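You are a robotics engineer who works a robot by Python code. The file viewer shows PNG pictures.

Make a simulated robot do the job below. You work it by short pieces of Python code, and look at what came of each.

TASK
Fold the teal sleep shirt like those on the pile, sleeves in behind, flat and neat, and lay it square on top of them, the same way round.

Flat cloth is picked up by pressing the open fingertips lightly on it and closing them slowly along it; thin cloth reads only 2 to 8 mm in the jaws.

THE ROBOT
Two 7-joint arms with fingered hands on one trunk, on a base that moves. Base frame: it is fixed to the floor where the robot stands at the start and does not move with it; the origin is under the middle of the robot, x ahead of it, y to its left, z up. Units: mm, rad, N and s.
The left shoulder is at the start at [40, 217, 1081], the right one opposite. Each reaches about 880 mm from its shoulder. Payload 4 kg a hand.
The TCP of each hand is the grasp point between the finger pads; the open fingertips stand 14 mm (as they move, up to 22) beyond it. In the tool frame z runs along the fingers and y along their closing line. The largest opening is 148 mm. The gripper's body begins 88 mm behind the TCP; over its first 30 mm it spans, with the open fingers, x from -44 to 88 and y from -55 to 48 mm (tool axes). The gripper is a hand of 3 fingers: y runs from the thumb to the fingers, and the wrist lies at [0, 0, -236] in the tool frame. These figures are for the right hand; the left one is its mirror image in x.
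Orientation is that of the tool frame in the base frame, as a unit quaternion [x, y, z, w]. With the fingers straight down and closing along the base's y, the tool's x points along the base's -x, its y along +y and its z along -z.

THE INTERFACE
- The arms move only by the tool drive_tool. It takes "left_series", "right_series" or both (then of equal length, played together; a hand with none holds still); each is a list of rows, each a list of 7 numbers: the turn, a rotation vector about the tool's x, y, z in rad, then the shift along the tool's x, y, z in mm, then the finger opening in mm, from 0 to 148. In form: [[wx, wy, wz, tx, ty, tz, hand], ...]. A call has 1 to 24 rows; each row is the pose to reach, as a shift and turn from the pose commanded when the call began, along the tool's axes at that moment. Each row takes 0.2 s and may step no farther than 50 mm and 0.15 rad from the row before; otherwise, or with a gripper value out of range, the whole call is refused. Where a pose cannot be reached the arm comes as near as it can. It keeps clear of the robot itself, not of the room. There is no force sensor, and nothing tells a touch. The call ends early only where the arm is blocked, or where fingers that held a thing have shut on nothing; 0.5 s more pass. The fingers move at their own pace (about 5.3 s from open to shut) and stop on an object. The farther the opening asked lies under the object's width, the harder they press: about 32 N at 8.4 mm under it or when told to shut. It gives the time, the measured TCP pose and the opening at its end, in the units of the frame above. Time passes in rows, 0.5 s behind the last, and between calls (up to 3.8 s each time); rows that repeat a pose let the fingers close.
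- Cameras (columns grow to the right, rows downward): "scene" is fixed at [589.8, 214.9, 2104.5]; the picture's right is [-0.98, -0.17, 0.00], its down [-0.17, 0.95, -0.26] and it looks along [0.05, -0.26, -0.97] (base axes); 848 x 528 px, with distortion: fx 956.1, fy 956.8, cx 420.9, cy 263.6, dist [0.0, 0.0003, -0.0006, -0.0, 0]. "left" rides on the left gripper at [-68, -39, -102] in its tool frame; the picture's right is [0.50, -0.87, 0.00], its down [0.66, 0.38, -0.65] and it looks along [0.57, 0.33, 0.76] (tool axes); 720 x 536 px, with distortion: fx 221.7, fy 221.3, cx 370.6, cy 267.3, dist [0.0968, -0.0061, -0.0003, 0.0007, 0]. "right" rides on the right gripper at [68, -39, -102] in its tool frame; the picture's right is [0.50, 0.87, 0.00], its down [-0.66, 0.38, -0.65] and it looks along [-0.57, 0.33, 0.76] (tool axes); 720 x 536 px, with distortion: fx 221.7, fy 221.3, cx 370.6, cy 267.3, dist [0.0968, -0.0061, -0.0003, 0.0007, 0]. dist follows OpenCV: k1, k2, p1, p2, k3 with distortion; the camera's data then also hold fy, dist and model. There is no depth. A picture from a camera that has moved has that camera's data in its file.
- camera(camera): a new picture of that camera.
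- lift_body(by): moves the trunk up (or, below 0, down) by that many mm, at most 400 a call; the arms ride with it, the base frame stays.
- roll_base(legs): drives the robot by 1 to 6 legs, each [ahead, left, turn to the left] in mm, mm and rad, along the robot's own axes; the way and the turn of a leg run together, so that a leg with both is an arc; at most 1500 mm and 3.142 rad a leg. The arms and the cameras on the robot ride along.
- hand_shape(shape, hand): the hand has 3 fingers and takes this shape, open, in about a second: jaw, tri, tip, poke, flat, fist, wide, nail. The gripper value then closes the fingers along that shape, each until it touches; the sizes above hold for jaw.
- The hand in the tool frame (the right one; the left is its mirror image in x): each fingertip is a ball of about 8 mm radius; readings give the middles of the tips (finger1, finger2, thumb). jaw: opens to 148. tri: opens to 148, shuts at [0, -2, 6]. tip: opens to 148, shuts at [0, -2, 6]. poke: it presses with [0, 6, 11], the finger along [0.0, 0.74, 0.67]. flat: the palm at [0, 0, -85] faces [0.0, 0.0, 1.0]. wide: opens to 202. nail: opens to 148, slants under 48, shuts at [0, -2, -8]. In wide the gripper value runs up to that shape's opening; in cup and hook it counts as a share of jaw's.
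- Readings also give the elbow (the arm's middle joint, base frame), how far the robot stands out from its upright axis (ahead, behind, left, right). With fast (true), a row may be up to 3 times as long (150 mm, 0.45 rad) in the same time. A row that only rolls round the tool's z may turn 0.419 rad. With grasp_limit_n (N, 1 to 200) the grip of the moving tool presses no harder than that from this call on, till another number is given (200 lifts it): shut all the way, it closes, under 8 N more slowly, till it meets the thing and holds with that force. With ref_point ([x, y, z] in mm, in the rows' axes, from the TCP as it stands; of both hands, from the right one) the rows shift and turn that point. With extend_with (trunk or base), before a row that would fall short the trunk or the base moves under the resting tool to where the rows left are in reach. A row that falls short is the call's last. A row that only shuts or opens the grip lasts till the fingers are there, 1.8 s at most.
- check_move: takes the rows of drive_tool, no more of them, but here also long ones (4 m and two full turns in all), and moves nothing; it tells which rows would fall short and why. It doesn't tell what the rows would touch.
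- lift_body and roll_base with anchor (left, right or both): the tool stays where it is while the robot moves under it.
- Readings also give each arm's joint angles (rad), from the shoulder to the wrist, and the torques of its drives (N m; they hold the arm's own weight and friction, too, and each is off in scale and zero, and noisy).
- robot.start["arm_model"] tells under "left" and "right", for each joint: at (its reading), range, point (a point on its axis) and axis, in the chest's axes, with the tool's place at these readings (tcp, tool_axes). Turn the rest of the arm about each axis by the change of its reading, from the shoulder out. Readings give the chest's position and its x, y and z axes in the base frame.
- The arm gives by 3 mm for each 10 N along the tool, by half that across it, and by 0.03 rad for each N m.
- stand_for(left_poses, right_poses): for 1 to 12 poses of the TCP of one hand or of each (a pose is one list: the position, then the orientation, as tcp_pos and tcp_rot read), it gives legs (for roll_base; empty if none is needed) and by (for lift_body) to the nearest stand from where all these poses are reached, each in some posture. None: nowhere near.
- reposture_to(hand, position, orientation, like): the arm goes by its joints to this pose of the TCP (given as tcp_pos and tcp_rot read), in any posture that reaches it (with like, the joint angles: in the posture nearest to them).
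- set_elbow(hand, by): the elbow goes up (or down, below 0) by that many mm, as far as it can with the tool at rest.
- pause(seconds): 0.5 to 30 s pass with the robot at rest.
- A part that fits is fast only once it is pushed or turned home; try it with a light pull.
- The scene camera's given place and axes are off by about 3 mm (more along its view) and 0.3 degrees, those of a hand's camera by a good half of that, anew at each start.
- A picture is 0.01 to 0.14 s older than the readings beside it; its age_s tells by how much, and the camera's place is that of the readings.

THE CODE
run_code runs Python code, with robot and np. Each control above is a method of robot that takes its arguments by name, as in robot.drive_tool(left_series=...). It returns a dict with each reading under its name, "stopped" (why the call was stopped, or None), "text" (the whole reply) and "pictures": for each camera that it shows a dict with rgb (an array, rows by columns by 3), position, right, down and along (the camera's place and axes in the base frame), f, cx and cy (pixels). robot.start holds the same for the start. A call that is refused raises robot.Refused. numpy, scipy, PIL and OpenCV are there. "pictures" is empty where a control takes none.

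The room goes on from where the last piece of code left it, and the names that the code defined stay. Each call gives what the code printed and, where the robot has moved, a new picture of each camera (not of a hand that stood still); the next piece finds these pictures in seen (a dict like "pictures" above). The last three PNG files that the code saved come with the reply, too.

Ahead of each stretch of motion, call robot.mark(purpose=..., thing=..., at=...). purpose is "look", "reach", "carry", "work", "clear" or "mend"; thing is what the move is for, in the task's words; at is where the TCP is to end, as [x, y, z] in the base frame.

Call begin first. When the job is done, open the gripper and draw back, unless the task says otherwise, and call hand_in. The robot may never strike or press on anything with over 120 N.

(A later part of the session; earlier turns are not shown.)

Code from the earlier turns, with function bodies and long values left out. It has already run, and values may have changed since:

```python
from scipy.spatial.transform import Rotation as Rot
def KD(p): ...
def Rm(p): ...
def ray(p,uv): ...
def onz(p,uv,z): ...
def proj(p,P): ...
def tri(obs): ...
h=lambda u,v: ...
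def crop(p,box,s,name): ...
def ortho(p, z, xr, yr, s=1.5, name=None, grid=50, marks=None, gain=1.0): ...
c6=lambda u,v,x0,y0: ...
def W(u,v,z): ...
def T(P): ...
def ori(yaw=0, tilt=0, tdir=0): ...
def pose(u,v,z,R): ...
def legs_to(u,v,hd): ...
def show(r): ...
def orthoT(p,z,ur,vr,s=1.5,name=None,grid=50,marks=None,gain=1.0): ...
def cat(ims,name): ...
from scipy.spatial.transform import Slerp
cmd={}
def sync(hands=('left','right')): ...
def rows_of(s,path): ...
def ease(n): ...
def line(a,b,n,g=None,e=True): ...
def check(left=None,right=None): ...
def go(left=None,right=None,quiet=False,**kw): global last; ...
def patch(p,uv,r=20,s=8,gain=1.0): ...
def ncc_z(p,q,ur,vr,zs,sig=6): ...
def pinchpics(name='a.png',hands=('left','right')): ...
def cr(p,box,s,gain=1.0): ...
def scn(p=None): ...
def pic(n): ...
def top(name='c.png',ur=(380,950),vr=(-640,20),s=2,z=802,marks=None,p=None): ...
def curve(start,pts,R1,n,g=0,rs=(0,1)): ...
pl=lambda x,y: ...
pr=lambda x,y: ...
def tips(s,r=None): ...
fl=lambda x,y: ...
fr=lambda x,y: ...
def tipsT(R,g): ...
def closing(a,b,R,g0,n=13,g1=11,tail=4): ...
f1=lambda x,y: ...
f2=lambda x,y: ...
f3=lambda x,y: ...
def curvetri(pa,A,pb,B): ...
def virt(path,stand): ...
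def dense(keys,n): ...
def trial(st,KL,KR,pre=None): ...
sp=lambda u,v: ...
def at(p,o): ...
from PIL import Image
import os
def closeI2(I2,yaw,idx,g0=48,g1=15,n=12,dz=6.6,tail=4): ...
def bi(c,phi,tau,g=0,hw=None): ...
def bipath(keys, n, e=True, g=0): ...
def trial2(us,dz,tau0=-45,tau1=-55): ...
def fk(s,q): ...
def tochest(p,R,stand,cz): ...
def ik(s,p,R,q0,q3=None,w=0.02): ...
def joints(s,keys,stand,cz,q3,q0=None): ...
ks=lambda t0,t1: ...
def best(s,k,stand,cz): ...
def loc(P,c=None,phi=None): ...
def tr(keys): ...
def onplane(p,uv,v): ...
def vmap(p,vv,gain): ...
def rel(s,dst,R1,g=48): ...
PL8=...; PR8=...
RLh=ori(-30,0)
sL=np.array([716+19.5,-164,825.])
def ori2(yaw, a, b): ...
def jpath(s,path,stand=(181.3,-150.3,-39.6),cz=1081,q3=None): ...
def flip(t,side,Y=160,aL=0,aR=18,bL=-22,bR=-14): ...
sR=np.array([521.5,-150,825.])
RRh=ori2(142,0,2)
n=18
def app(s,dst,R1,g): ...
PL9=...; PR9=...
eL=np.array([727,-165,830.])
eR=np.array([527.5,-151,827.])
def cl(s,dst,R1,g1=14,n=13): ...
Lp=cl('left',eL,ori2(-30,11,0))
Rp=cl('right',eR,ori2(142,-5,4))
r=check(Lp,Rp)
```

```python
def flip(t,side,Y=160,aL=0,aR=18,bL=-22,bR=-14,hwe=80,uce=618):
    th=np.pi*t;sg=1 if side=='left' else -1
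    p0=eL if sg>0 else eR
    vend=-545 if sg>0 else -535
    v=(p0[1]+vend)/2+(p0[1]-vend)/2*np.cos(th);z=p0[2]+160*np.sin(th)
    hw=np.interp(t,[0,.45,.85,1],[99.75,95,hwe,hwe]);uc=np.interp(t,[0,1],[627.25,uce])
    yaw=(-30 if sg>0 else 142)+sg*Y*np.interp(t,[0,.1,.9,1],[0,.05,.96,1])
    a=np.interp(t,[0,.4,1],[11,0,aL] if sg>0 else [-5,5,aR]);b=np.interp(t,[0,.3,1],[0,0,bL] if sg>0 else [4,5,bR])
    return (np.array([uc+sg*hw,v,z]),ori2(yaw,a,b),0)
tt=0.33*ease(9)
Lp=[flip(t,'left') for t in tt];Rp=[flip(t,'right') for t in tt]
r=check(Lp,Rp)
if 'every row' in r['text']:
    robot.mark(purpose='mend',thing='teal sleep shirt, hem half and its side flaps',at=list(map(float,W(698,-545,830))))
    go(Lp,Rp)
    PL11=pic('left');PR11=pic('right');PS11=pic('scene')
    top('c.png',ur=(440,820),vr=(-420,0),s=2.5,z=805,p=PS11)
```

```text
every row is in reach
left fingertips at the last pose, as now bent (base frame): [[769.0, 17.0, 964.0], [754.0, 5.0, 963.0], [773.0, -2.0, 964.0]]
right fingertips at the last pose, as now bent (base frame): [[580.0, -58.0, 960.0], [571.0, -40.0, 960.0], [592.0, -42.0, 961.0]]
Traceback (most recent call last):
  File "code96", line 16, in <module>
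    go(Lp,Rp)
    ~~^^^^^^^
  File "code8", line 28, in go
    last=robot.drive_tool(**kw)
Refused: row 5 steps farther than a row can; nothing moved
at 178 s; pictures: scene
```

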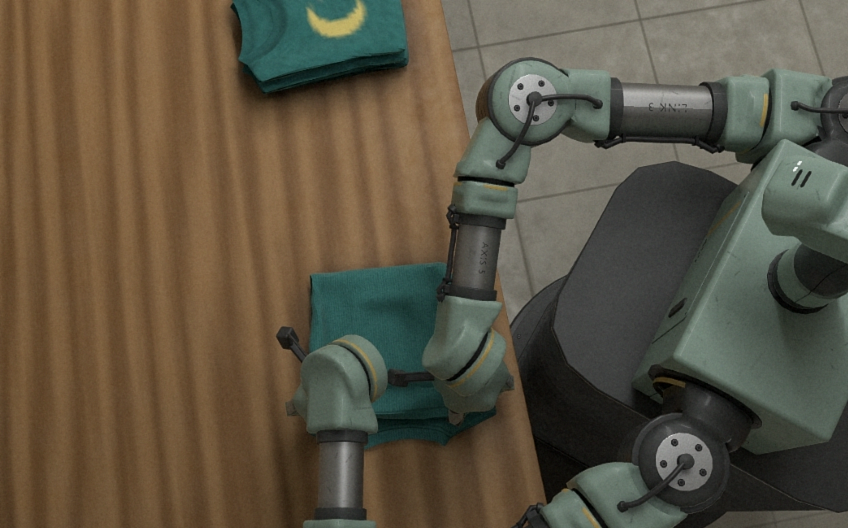

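```python
def maxstep(s,path):
    P=[cmd[s]]+list(path);return round(max(np.linalg.norm(b[0]-a[0]) for a,b in zip(P,P[1:])),1),round(max((a[1].inv()*b[1]).magnitude() for a,b in zip(P,P[1:])),3)
tt=0.33*ease(11)
Lp=[flip(t,'left') for t in tt];Rp=[flip(t,'right') for t in tt];print(maxstep('left',Lp),maxstep('right',Rp))
go(Lp,Rp)
PL11=pic('left');PR11=pic('right');PS11=pic('scene')
top('c.png',ur=(440,820),vr=(-420,0),s=2.5,z=805,p=PS11)
```

```text
(np.float64(20.9), 0.127) (np.float64(21.0), 0.127)
stopped None t 180.6 base [ 181.3 -150.3] -19.3 chest z 1081.5
left tcp [ 720.3 -258.3  968.2] gap 10.4 tips [[-8.8, 4.3, 4.1], [9.5, 4.6, 4.7], [0.5, -10.5, 5.5]] 
   q [1.752, 0.836, -1.421, 1.819, -2.234, 2.258, -0.337] tq [21.71, -0.97, 9.67, -0.59, -0.09, -0.17, -0.2] elbow [ 715.6   17.8 1135. ]
right tcp [ 527.9 -246.   964.1] gap 16.7 tips [[9.9, 3.9, 3.1], [-9.5, 6.3, 4.2], [0.2, -11.7, 4.4]] 
   q [1.976, -0.098, -1.578, 1.775, -1.695, 1.632, 0.628] tq [12.35, 0.03, 4.07, -1.16, -0.13, -0.08, -0.09] elbow [ 372.8 -502.6 1224. ]
left meas-cmd [-0.1  0.   0.5] rot err 0.004
right meas-cmd [-0.  -0.8 -0.6] rot err 0.009
at 181 s; pictures: scene, right, left, c.png
```

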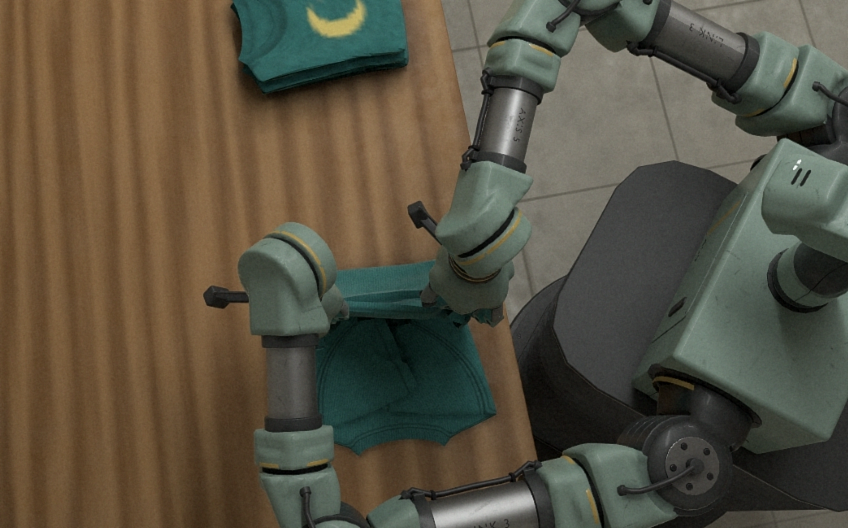

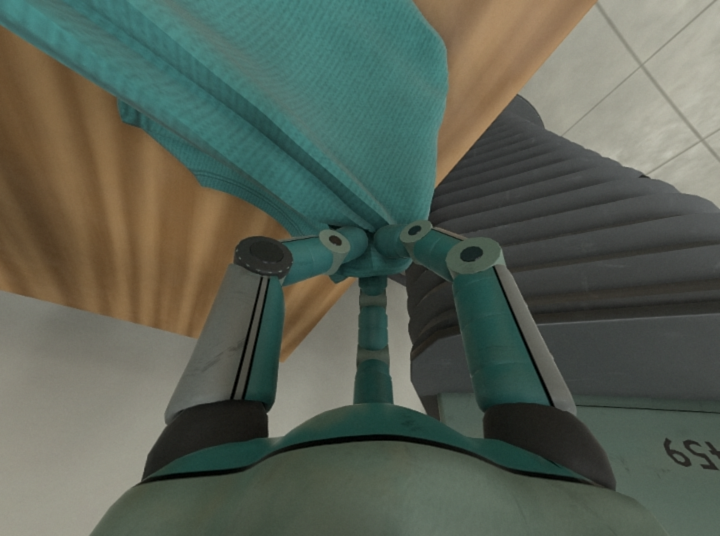

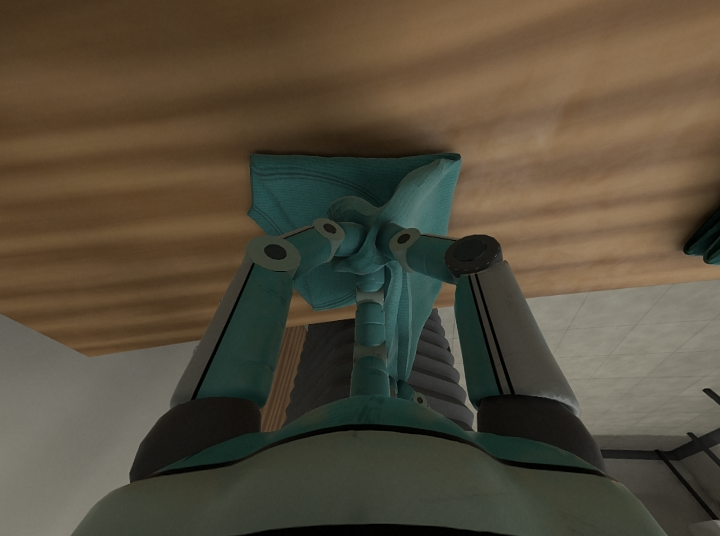

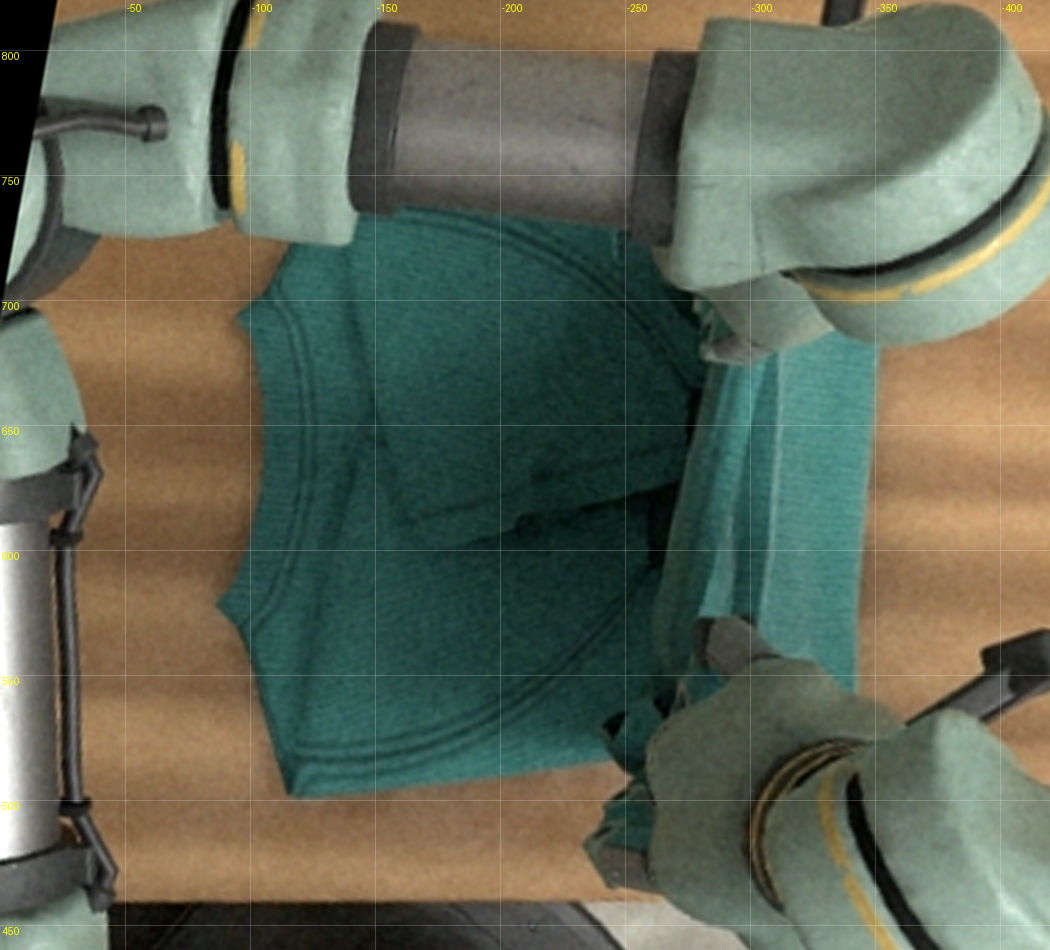

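```python
def flip2(t,side):
    p,R,g=flip(t,side,hwe=80,uce=616);p=p.copy();sg=1 if side=='left' else -1
    p[1]-=np.interp(t,[.5,1],[0,5 if sg>0 else 8]);p[0]-=sg*np.interp(t,[.33,.45,.85],[0,3,0])
    p[0]+=np.interp(t,[.33,.6],[.66,0])
    return p,R,g
tt=0.33+0.655*ease(22)
Lp=[flip2(t,'left') for t in tt];Rp=[flip2(t,'right') for t in tt];print(maxstep('left',Lp),maxstep('right',Rp),Lp[-1][0],Rp[-1][0])
r=check(Lp,Rp)
if 'every row' in r['text']:
    go(Lp,Rp)
    PL12=pic('left');PR12=pic('right');PS12=pic('scene')
    top('c.png',ur=(440,820),vr=(-640,-40),s=2.5,z=805,p=PS12)
```

```text
(np.float64(23.3), 0.127) (np.float64(23.7), 0.126) [ 696.2 -549.6  837.5] [ 536.2 -542.5  834.5]
every row is in reach
left fingertips at the last pose, as now bent (base frame): [[834.0, -275.0, 833.0], [849.0, -284.0, 837.0], [850.0, -267.0, 831.0]]
right fingertips at the last pose, as now bent (base frame): [[683.0, -320.0, 827.0], [702.0, -317.0, 833.0], [693.0, -336.0, 832.0]]
stopped None t 186.5 base [ 181.3 -150.3] -19.3 chest z 1080.4
left tcp [ 696.2 -550.1  838.3] gap 10.1 tips [[-9.5, 2.9, 3.6], [8.6, 6.0, 5.0], [0.5, -10.5, 5.5]] 
   q [1.319, 0.241, -1.14, 1.216, -2.475, 1.724, 1.723] tq [28.86, -0.01, 8.27, 2.61, 0.0, -0.35, -0.21] elbow [ 663.4 -186.8 1003. ]
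right tcp [ 536.  -543.7  833.8] gap 16.4 tips [[9.9, 3.9, 3.1], [-8.8, 6.3, 3.6], [0.2, -11.7, 4.4]] 
   q [1.67, 0.459, -1.791, 1.967, -2.431, 1.607, 2.276] tq [14.32, -3.45, 4.44, 0.92, -0.36, -0.13, -0.05] elbow [ 250.9 -662.2 1109. ]
left meas-cmd [ 0.  -0.5  0.8] rot err 0.007
right meas-cmd [-0.1 -1.2 -0.7] rot err 0.006
at 187 s; pictures: scene, right, left, c.png
```

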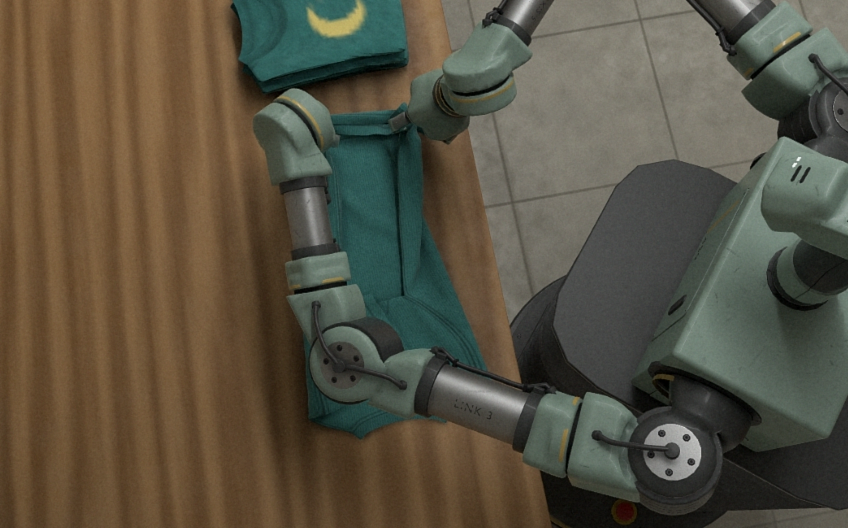

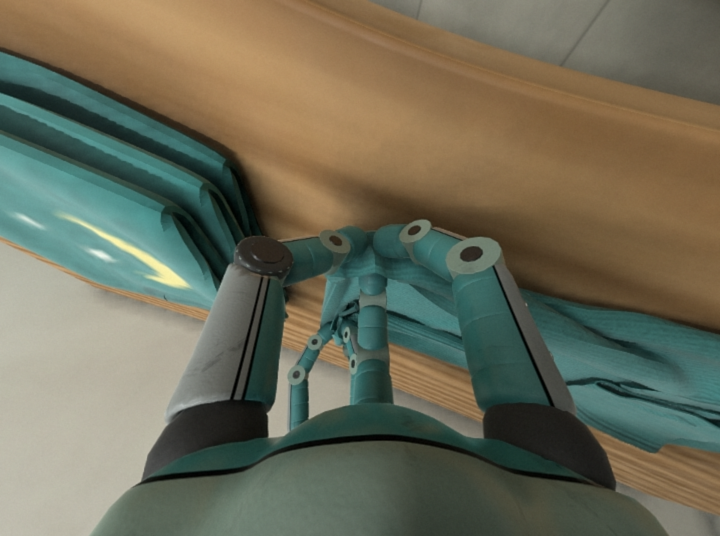

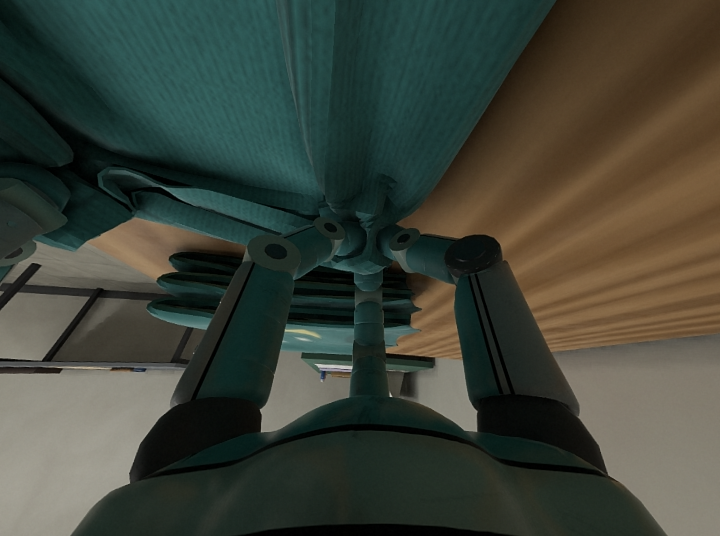

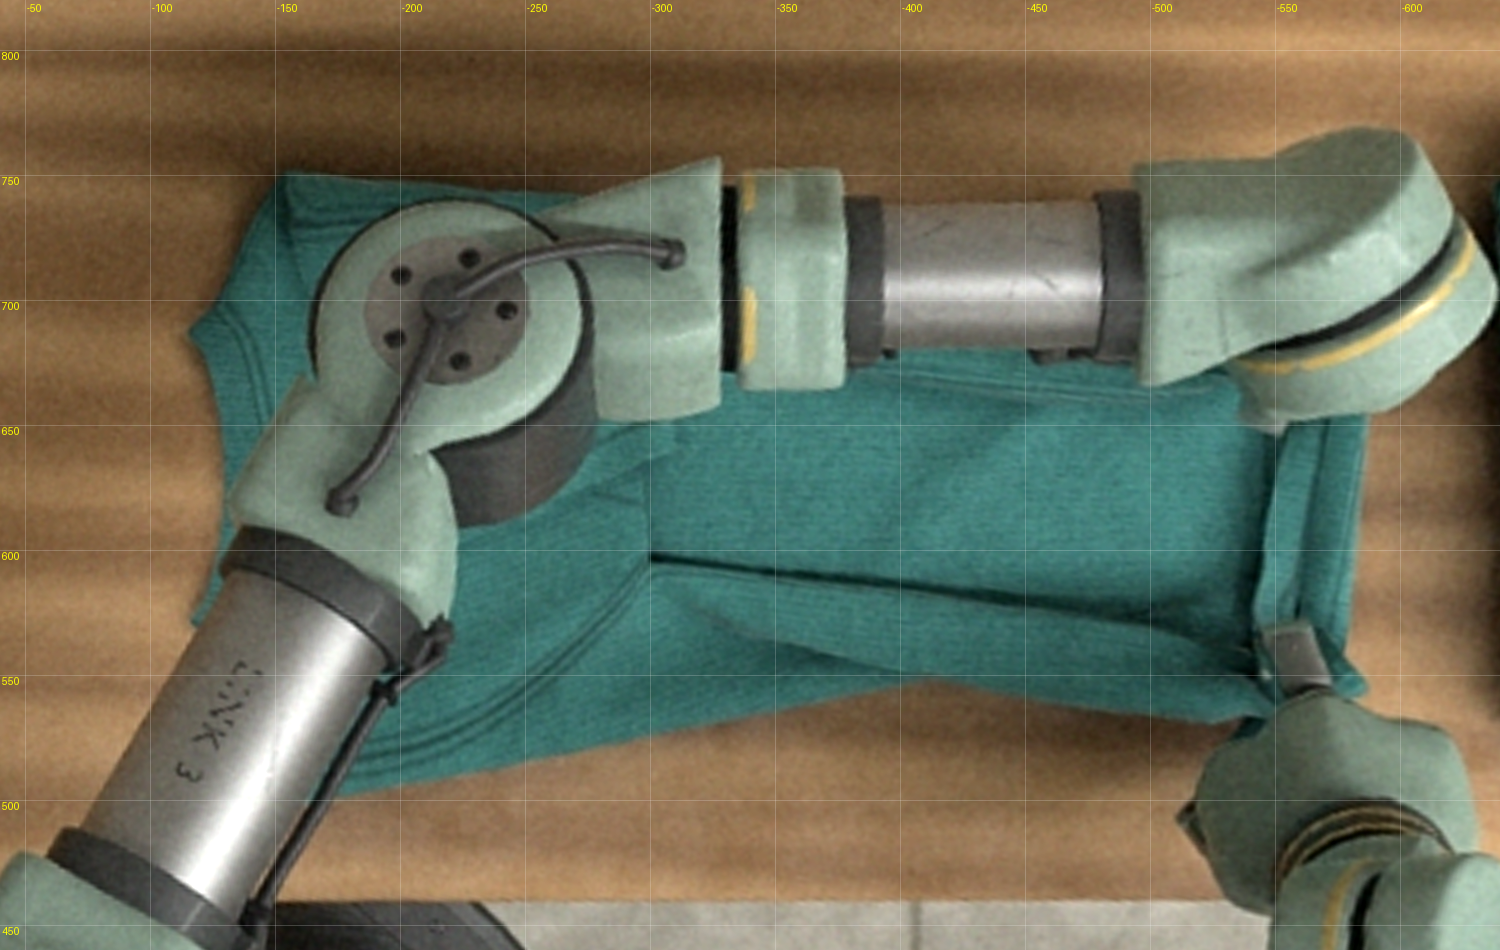

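```python
cr(PL12,(0,0,720,380),2.4,2.2).save('a.png')
cr(PR12,(280,200,720,470),4,1.3).save('b.png')
cr(PS12,(300,85,480,330),5,1.6).save('c.png')
print(T(PL12['position']),T(PR12['position']))
```

```text
[ 684.1 -440.2  904.2] [ 431.7 -540.8  910.1]
at 187 s; pictures: a.png, b.png, c.png
```

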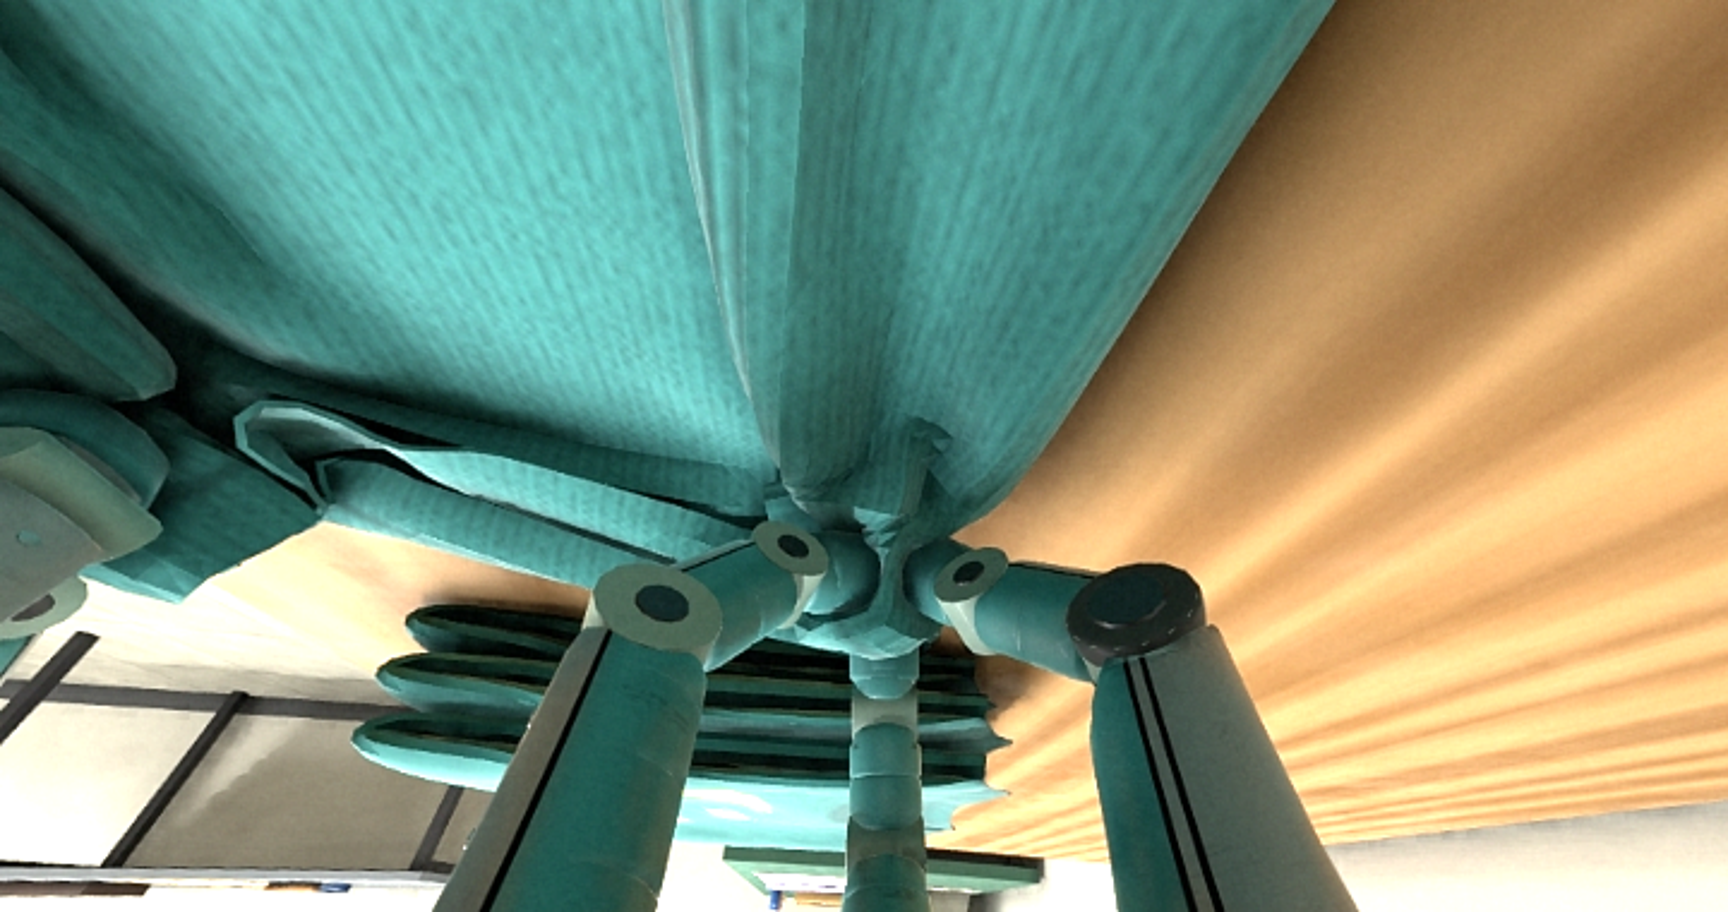

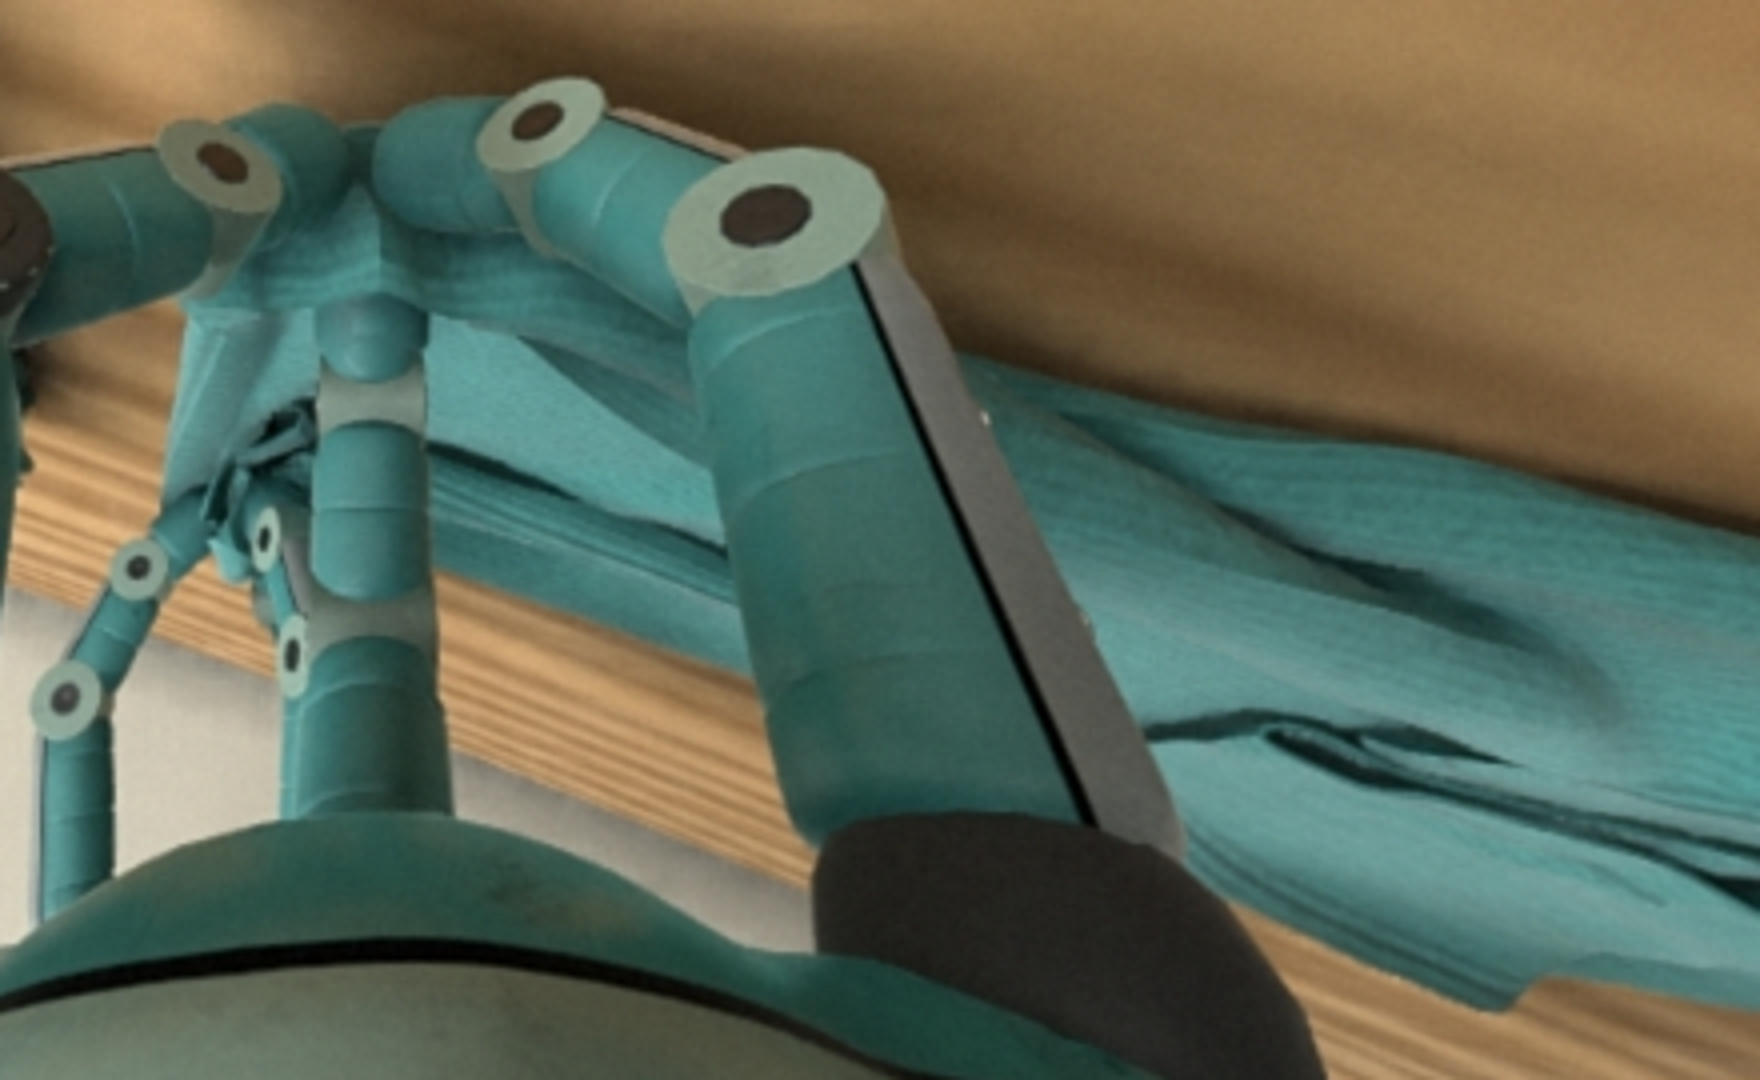

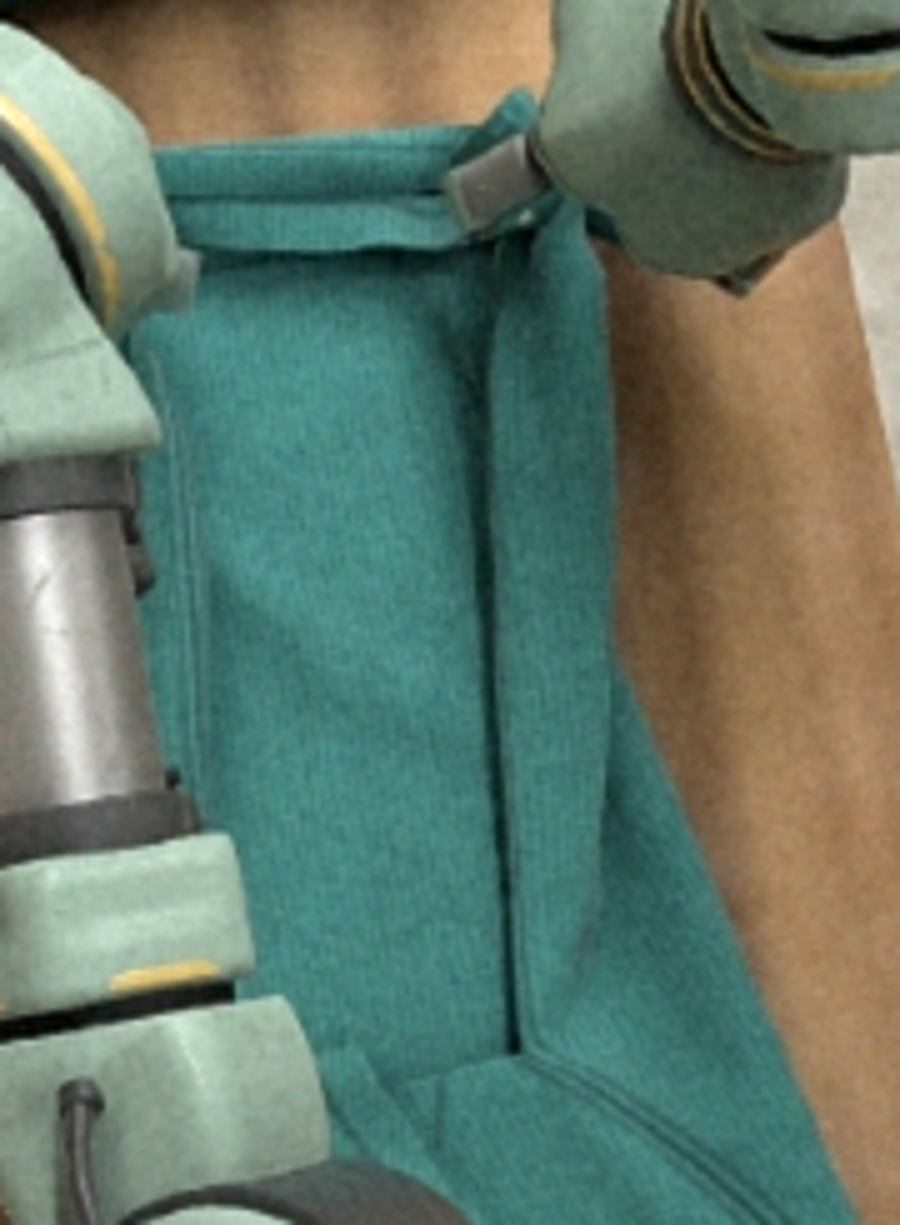

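```python
def rel2(s,dz,R1):
    p,R,_=cmd[s];sl=Slerp([0,1],Rot.concatenate([R,R1]));q=p+[0,-2,dz]
    return [(p+[0,-1,dz*.5],sl(.3),0),(q,sl(.6),0),(q,R1,17),(q+[0,0,1],R1,22),(q+[0,0,2],R1,27),(q+[0,0,5],R1,33),(q+[0,0,11],R1,38),(q+[0,0,24],R1,42),(q+[0,3,42],R1,42),(q+[0,10,62],R1,42)]
Lp=rel2('left',-14,ori2(128,0,-18));Rp=rel2('right',-10,ori2(-16,16,-8))
for P in(Lp,Rp):print([round(float((p+tipsT(R,max(g,14)))[:,2].min()),1) for p,R,g in P])
Lp+=line(Lp[-1],(np.array([735,-440,925.]),ori2(60,0,-5),42),11,g=42,e=False)
Rp+=line(Rp[-1],(np.array([510,-440,925.]),ori2(20,8,0),42),11,g=42,e=False)
print(maxstep('left',Lp),maxstep('right',Rp))
r=check(Lp[:10],Rp[:10])
if 'every row' in r['text']:
    go(Lp[:10],Rp[:10])
    PL13=pic('left');PR13=pic('right');PS13=pic('scene')
    top('c.png',ur=(440,820),vr=(-640,-40),s=2.5,z=805,p=PS13)
```

```text
[821.6, 814.8, 814.7, 815.2, 815.7, 818.2, 823.7, 836.3, 854.3, 874.3]
[818.7, 814.0, 814.0, 814.3, 814.6, 816.7, 822.0, 834.4, 852.4, 872.4]
(np.float64(21.2), 0.11) (np.float64(21.2), 0.059)
every row is in reach
left fingertips at the last pose, as now bent (base frame): [[831.0, -265.0, 880.0], [844.0, -277.0, 884.0], [847.0, -259.0, 879.0]]
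right fingertips at the last pose, as now bent (base frame): [[680.0, -313.0, 880.0], [698.0, -309.0, 885.0], [690.0, -328.0, 883.0]]
stopped None t 189.5 base [ 181.3 -150.3] -19.3 chest z 1080.5
left tcp [ 696.2 -541.7  885.6] gap 42.5 tips [[-24.4, 14.0, 6.2], [24.2, 15.5, 5.7], [0.0, -28.8, 5.9]] 
   q [1.442, 0.232, -1.185, 1.183, -2.424, 1.85, 1.66] tq [30.54, -0.45, 8.35, 2.04, 0.16, -0.06, -0.21] elbow [ 667.  -194.5 1046. ]
right tcp [ 535.9 -535.4  886.1] gap 42.1 tips [[25.6, 14.3, 5.7], [-25.0, 14.0, 6.0], [-0.2, -28.9, 6.4]] 
   q [1.756, 0.478, -1.71, 1.927, -2.22, 1.62, 2.149] tq [14.15, -3.3, 4.85, 0.34, -0.37, -0.18, -0.04] elbow [ 241.4 -661.8 1139. ]
left meas-cmd [ 0.  -0.   0.1] rot err 0.002
right meas-cmd [-0.2 -0.8 -0.4] rot err 0.002
at 189 s; pictures: scene, right, left, c.png
```

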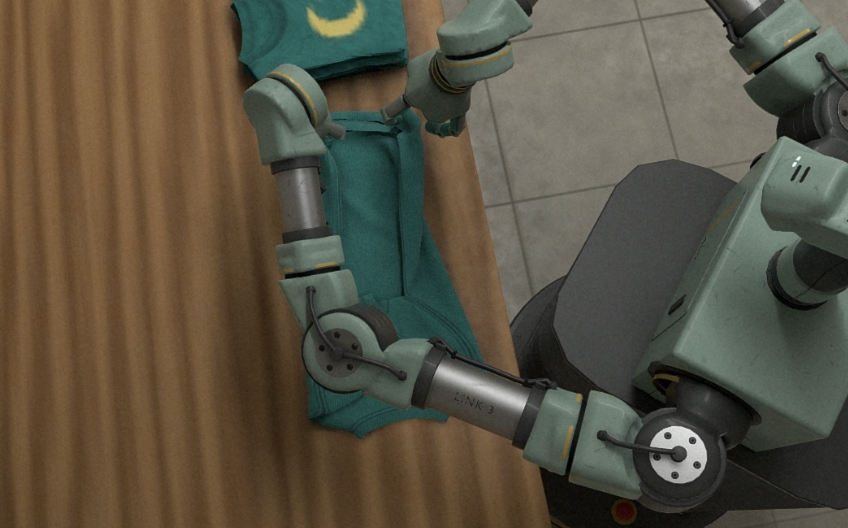

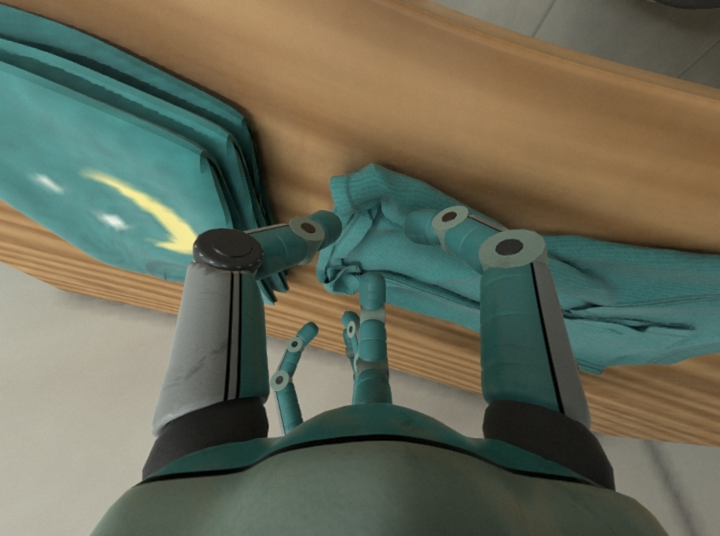

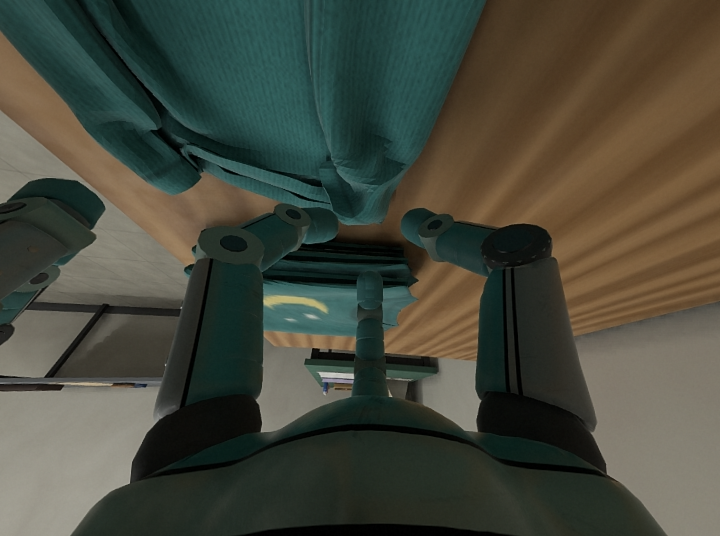

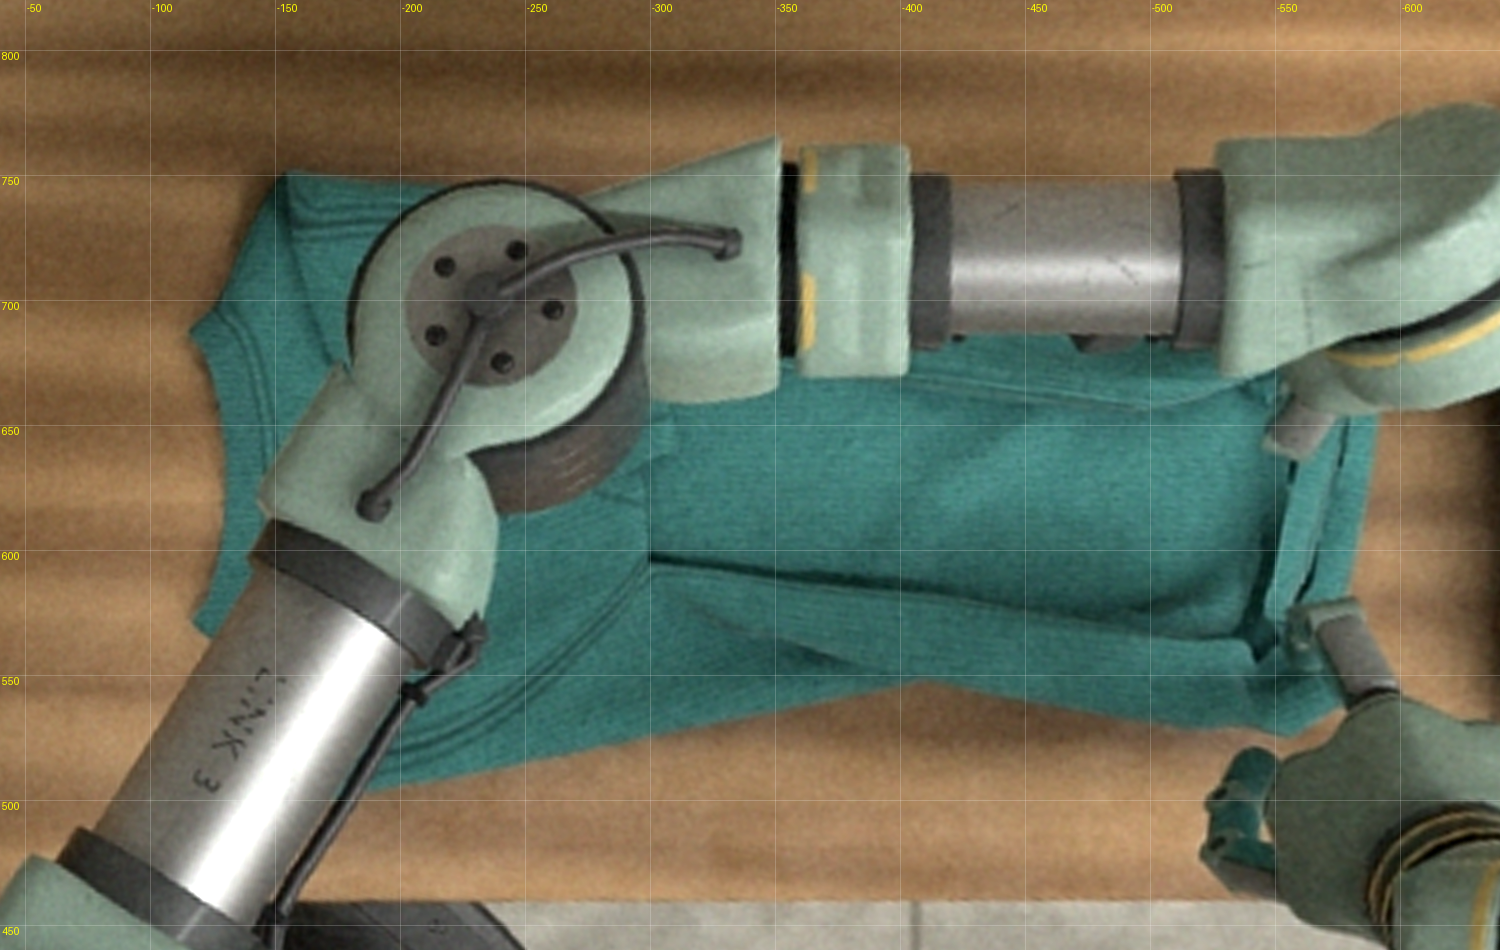

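```python
cr(PL13,(40,0,500,260),3.8,2.3).save('a.png')
cr(PR13,(290,140,720,400),4,1.35).save('b.png')
orthoT(PL13,812,(480,780),(-620,-380),4,'l.png',grid=20,gain=2.2);orthoT(PR13,812,(480,780),(-620,-400),4,'r.png',grid=20,gain=1.3)
cat([Image.open(n) for n in('l.png','r.png')],'c.png')
for n in('l.png','r.png'):os.remove(n)
print(T(PL13['position']),T(PR13['position']))
```

```text
[ 685.8 -436.   958.5] [ 434.2 -542.2  965.5]
at 189 s; pictures: a.png, b.png, c.png
```

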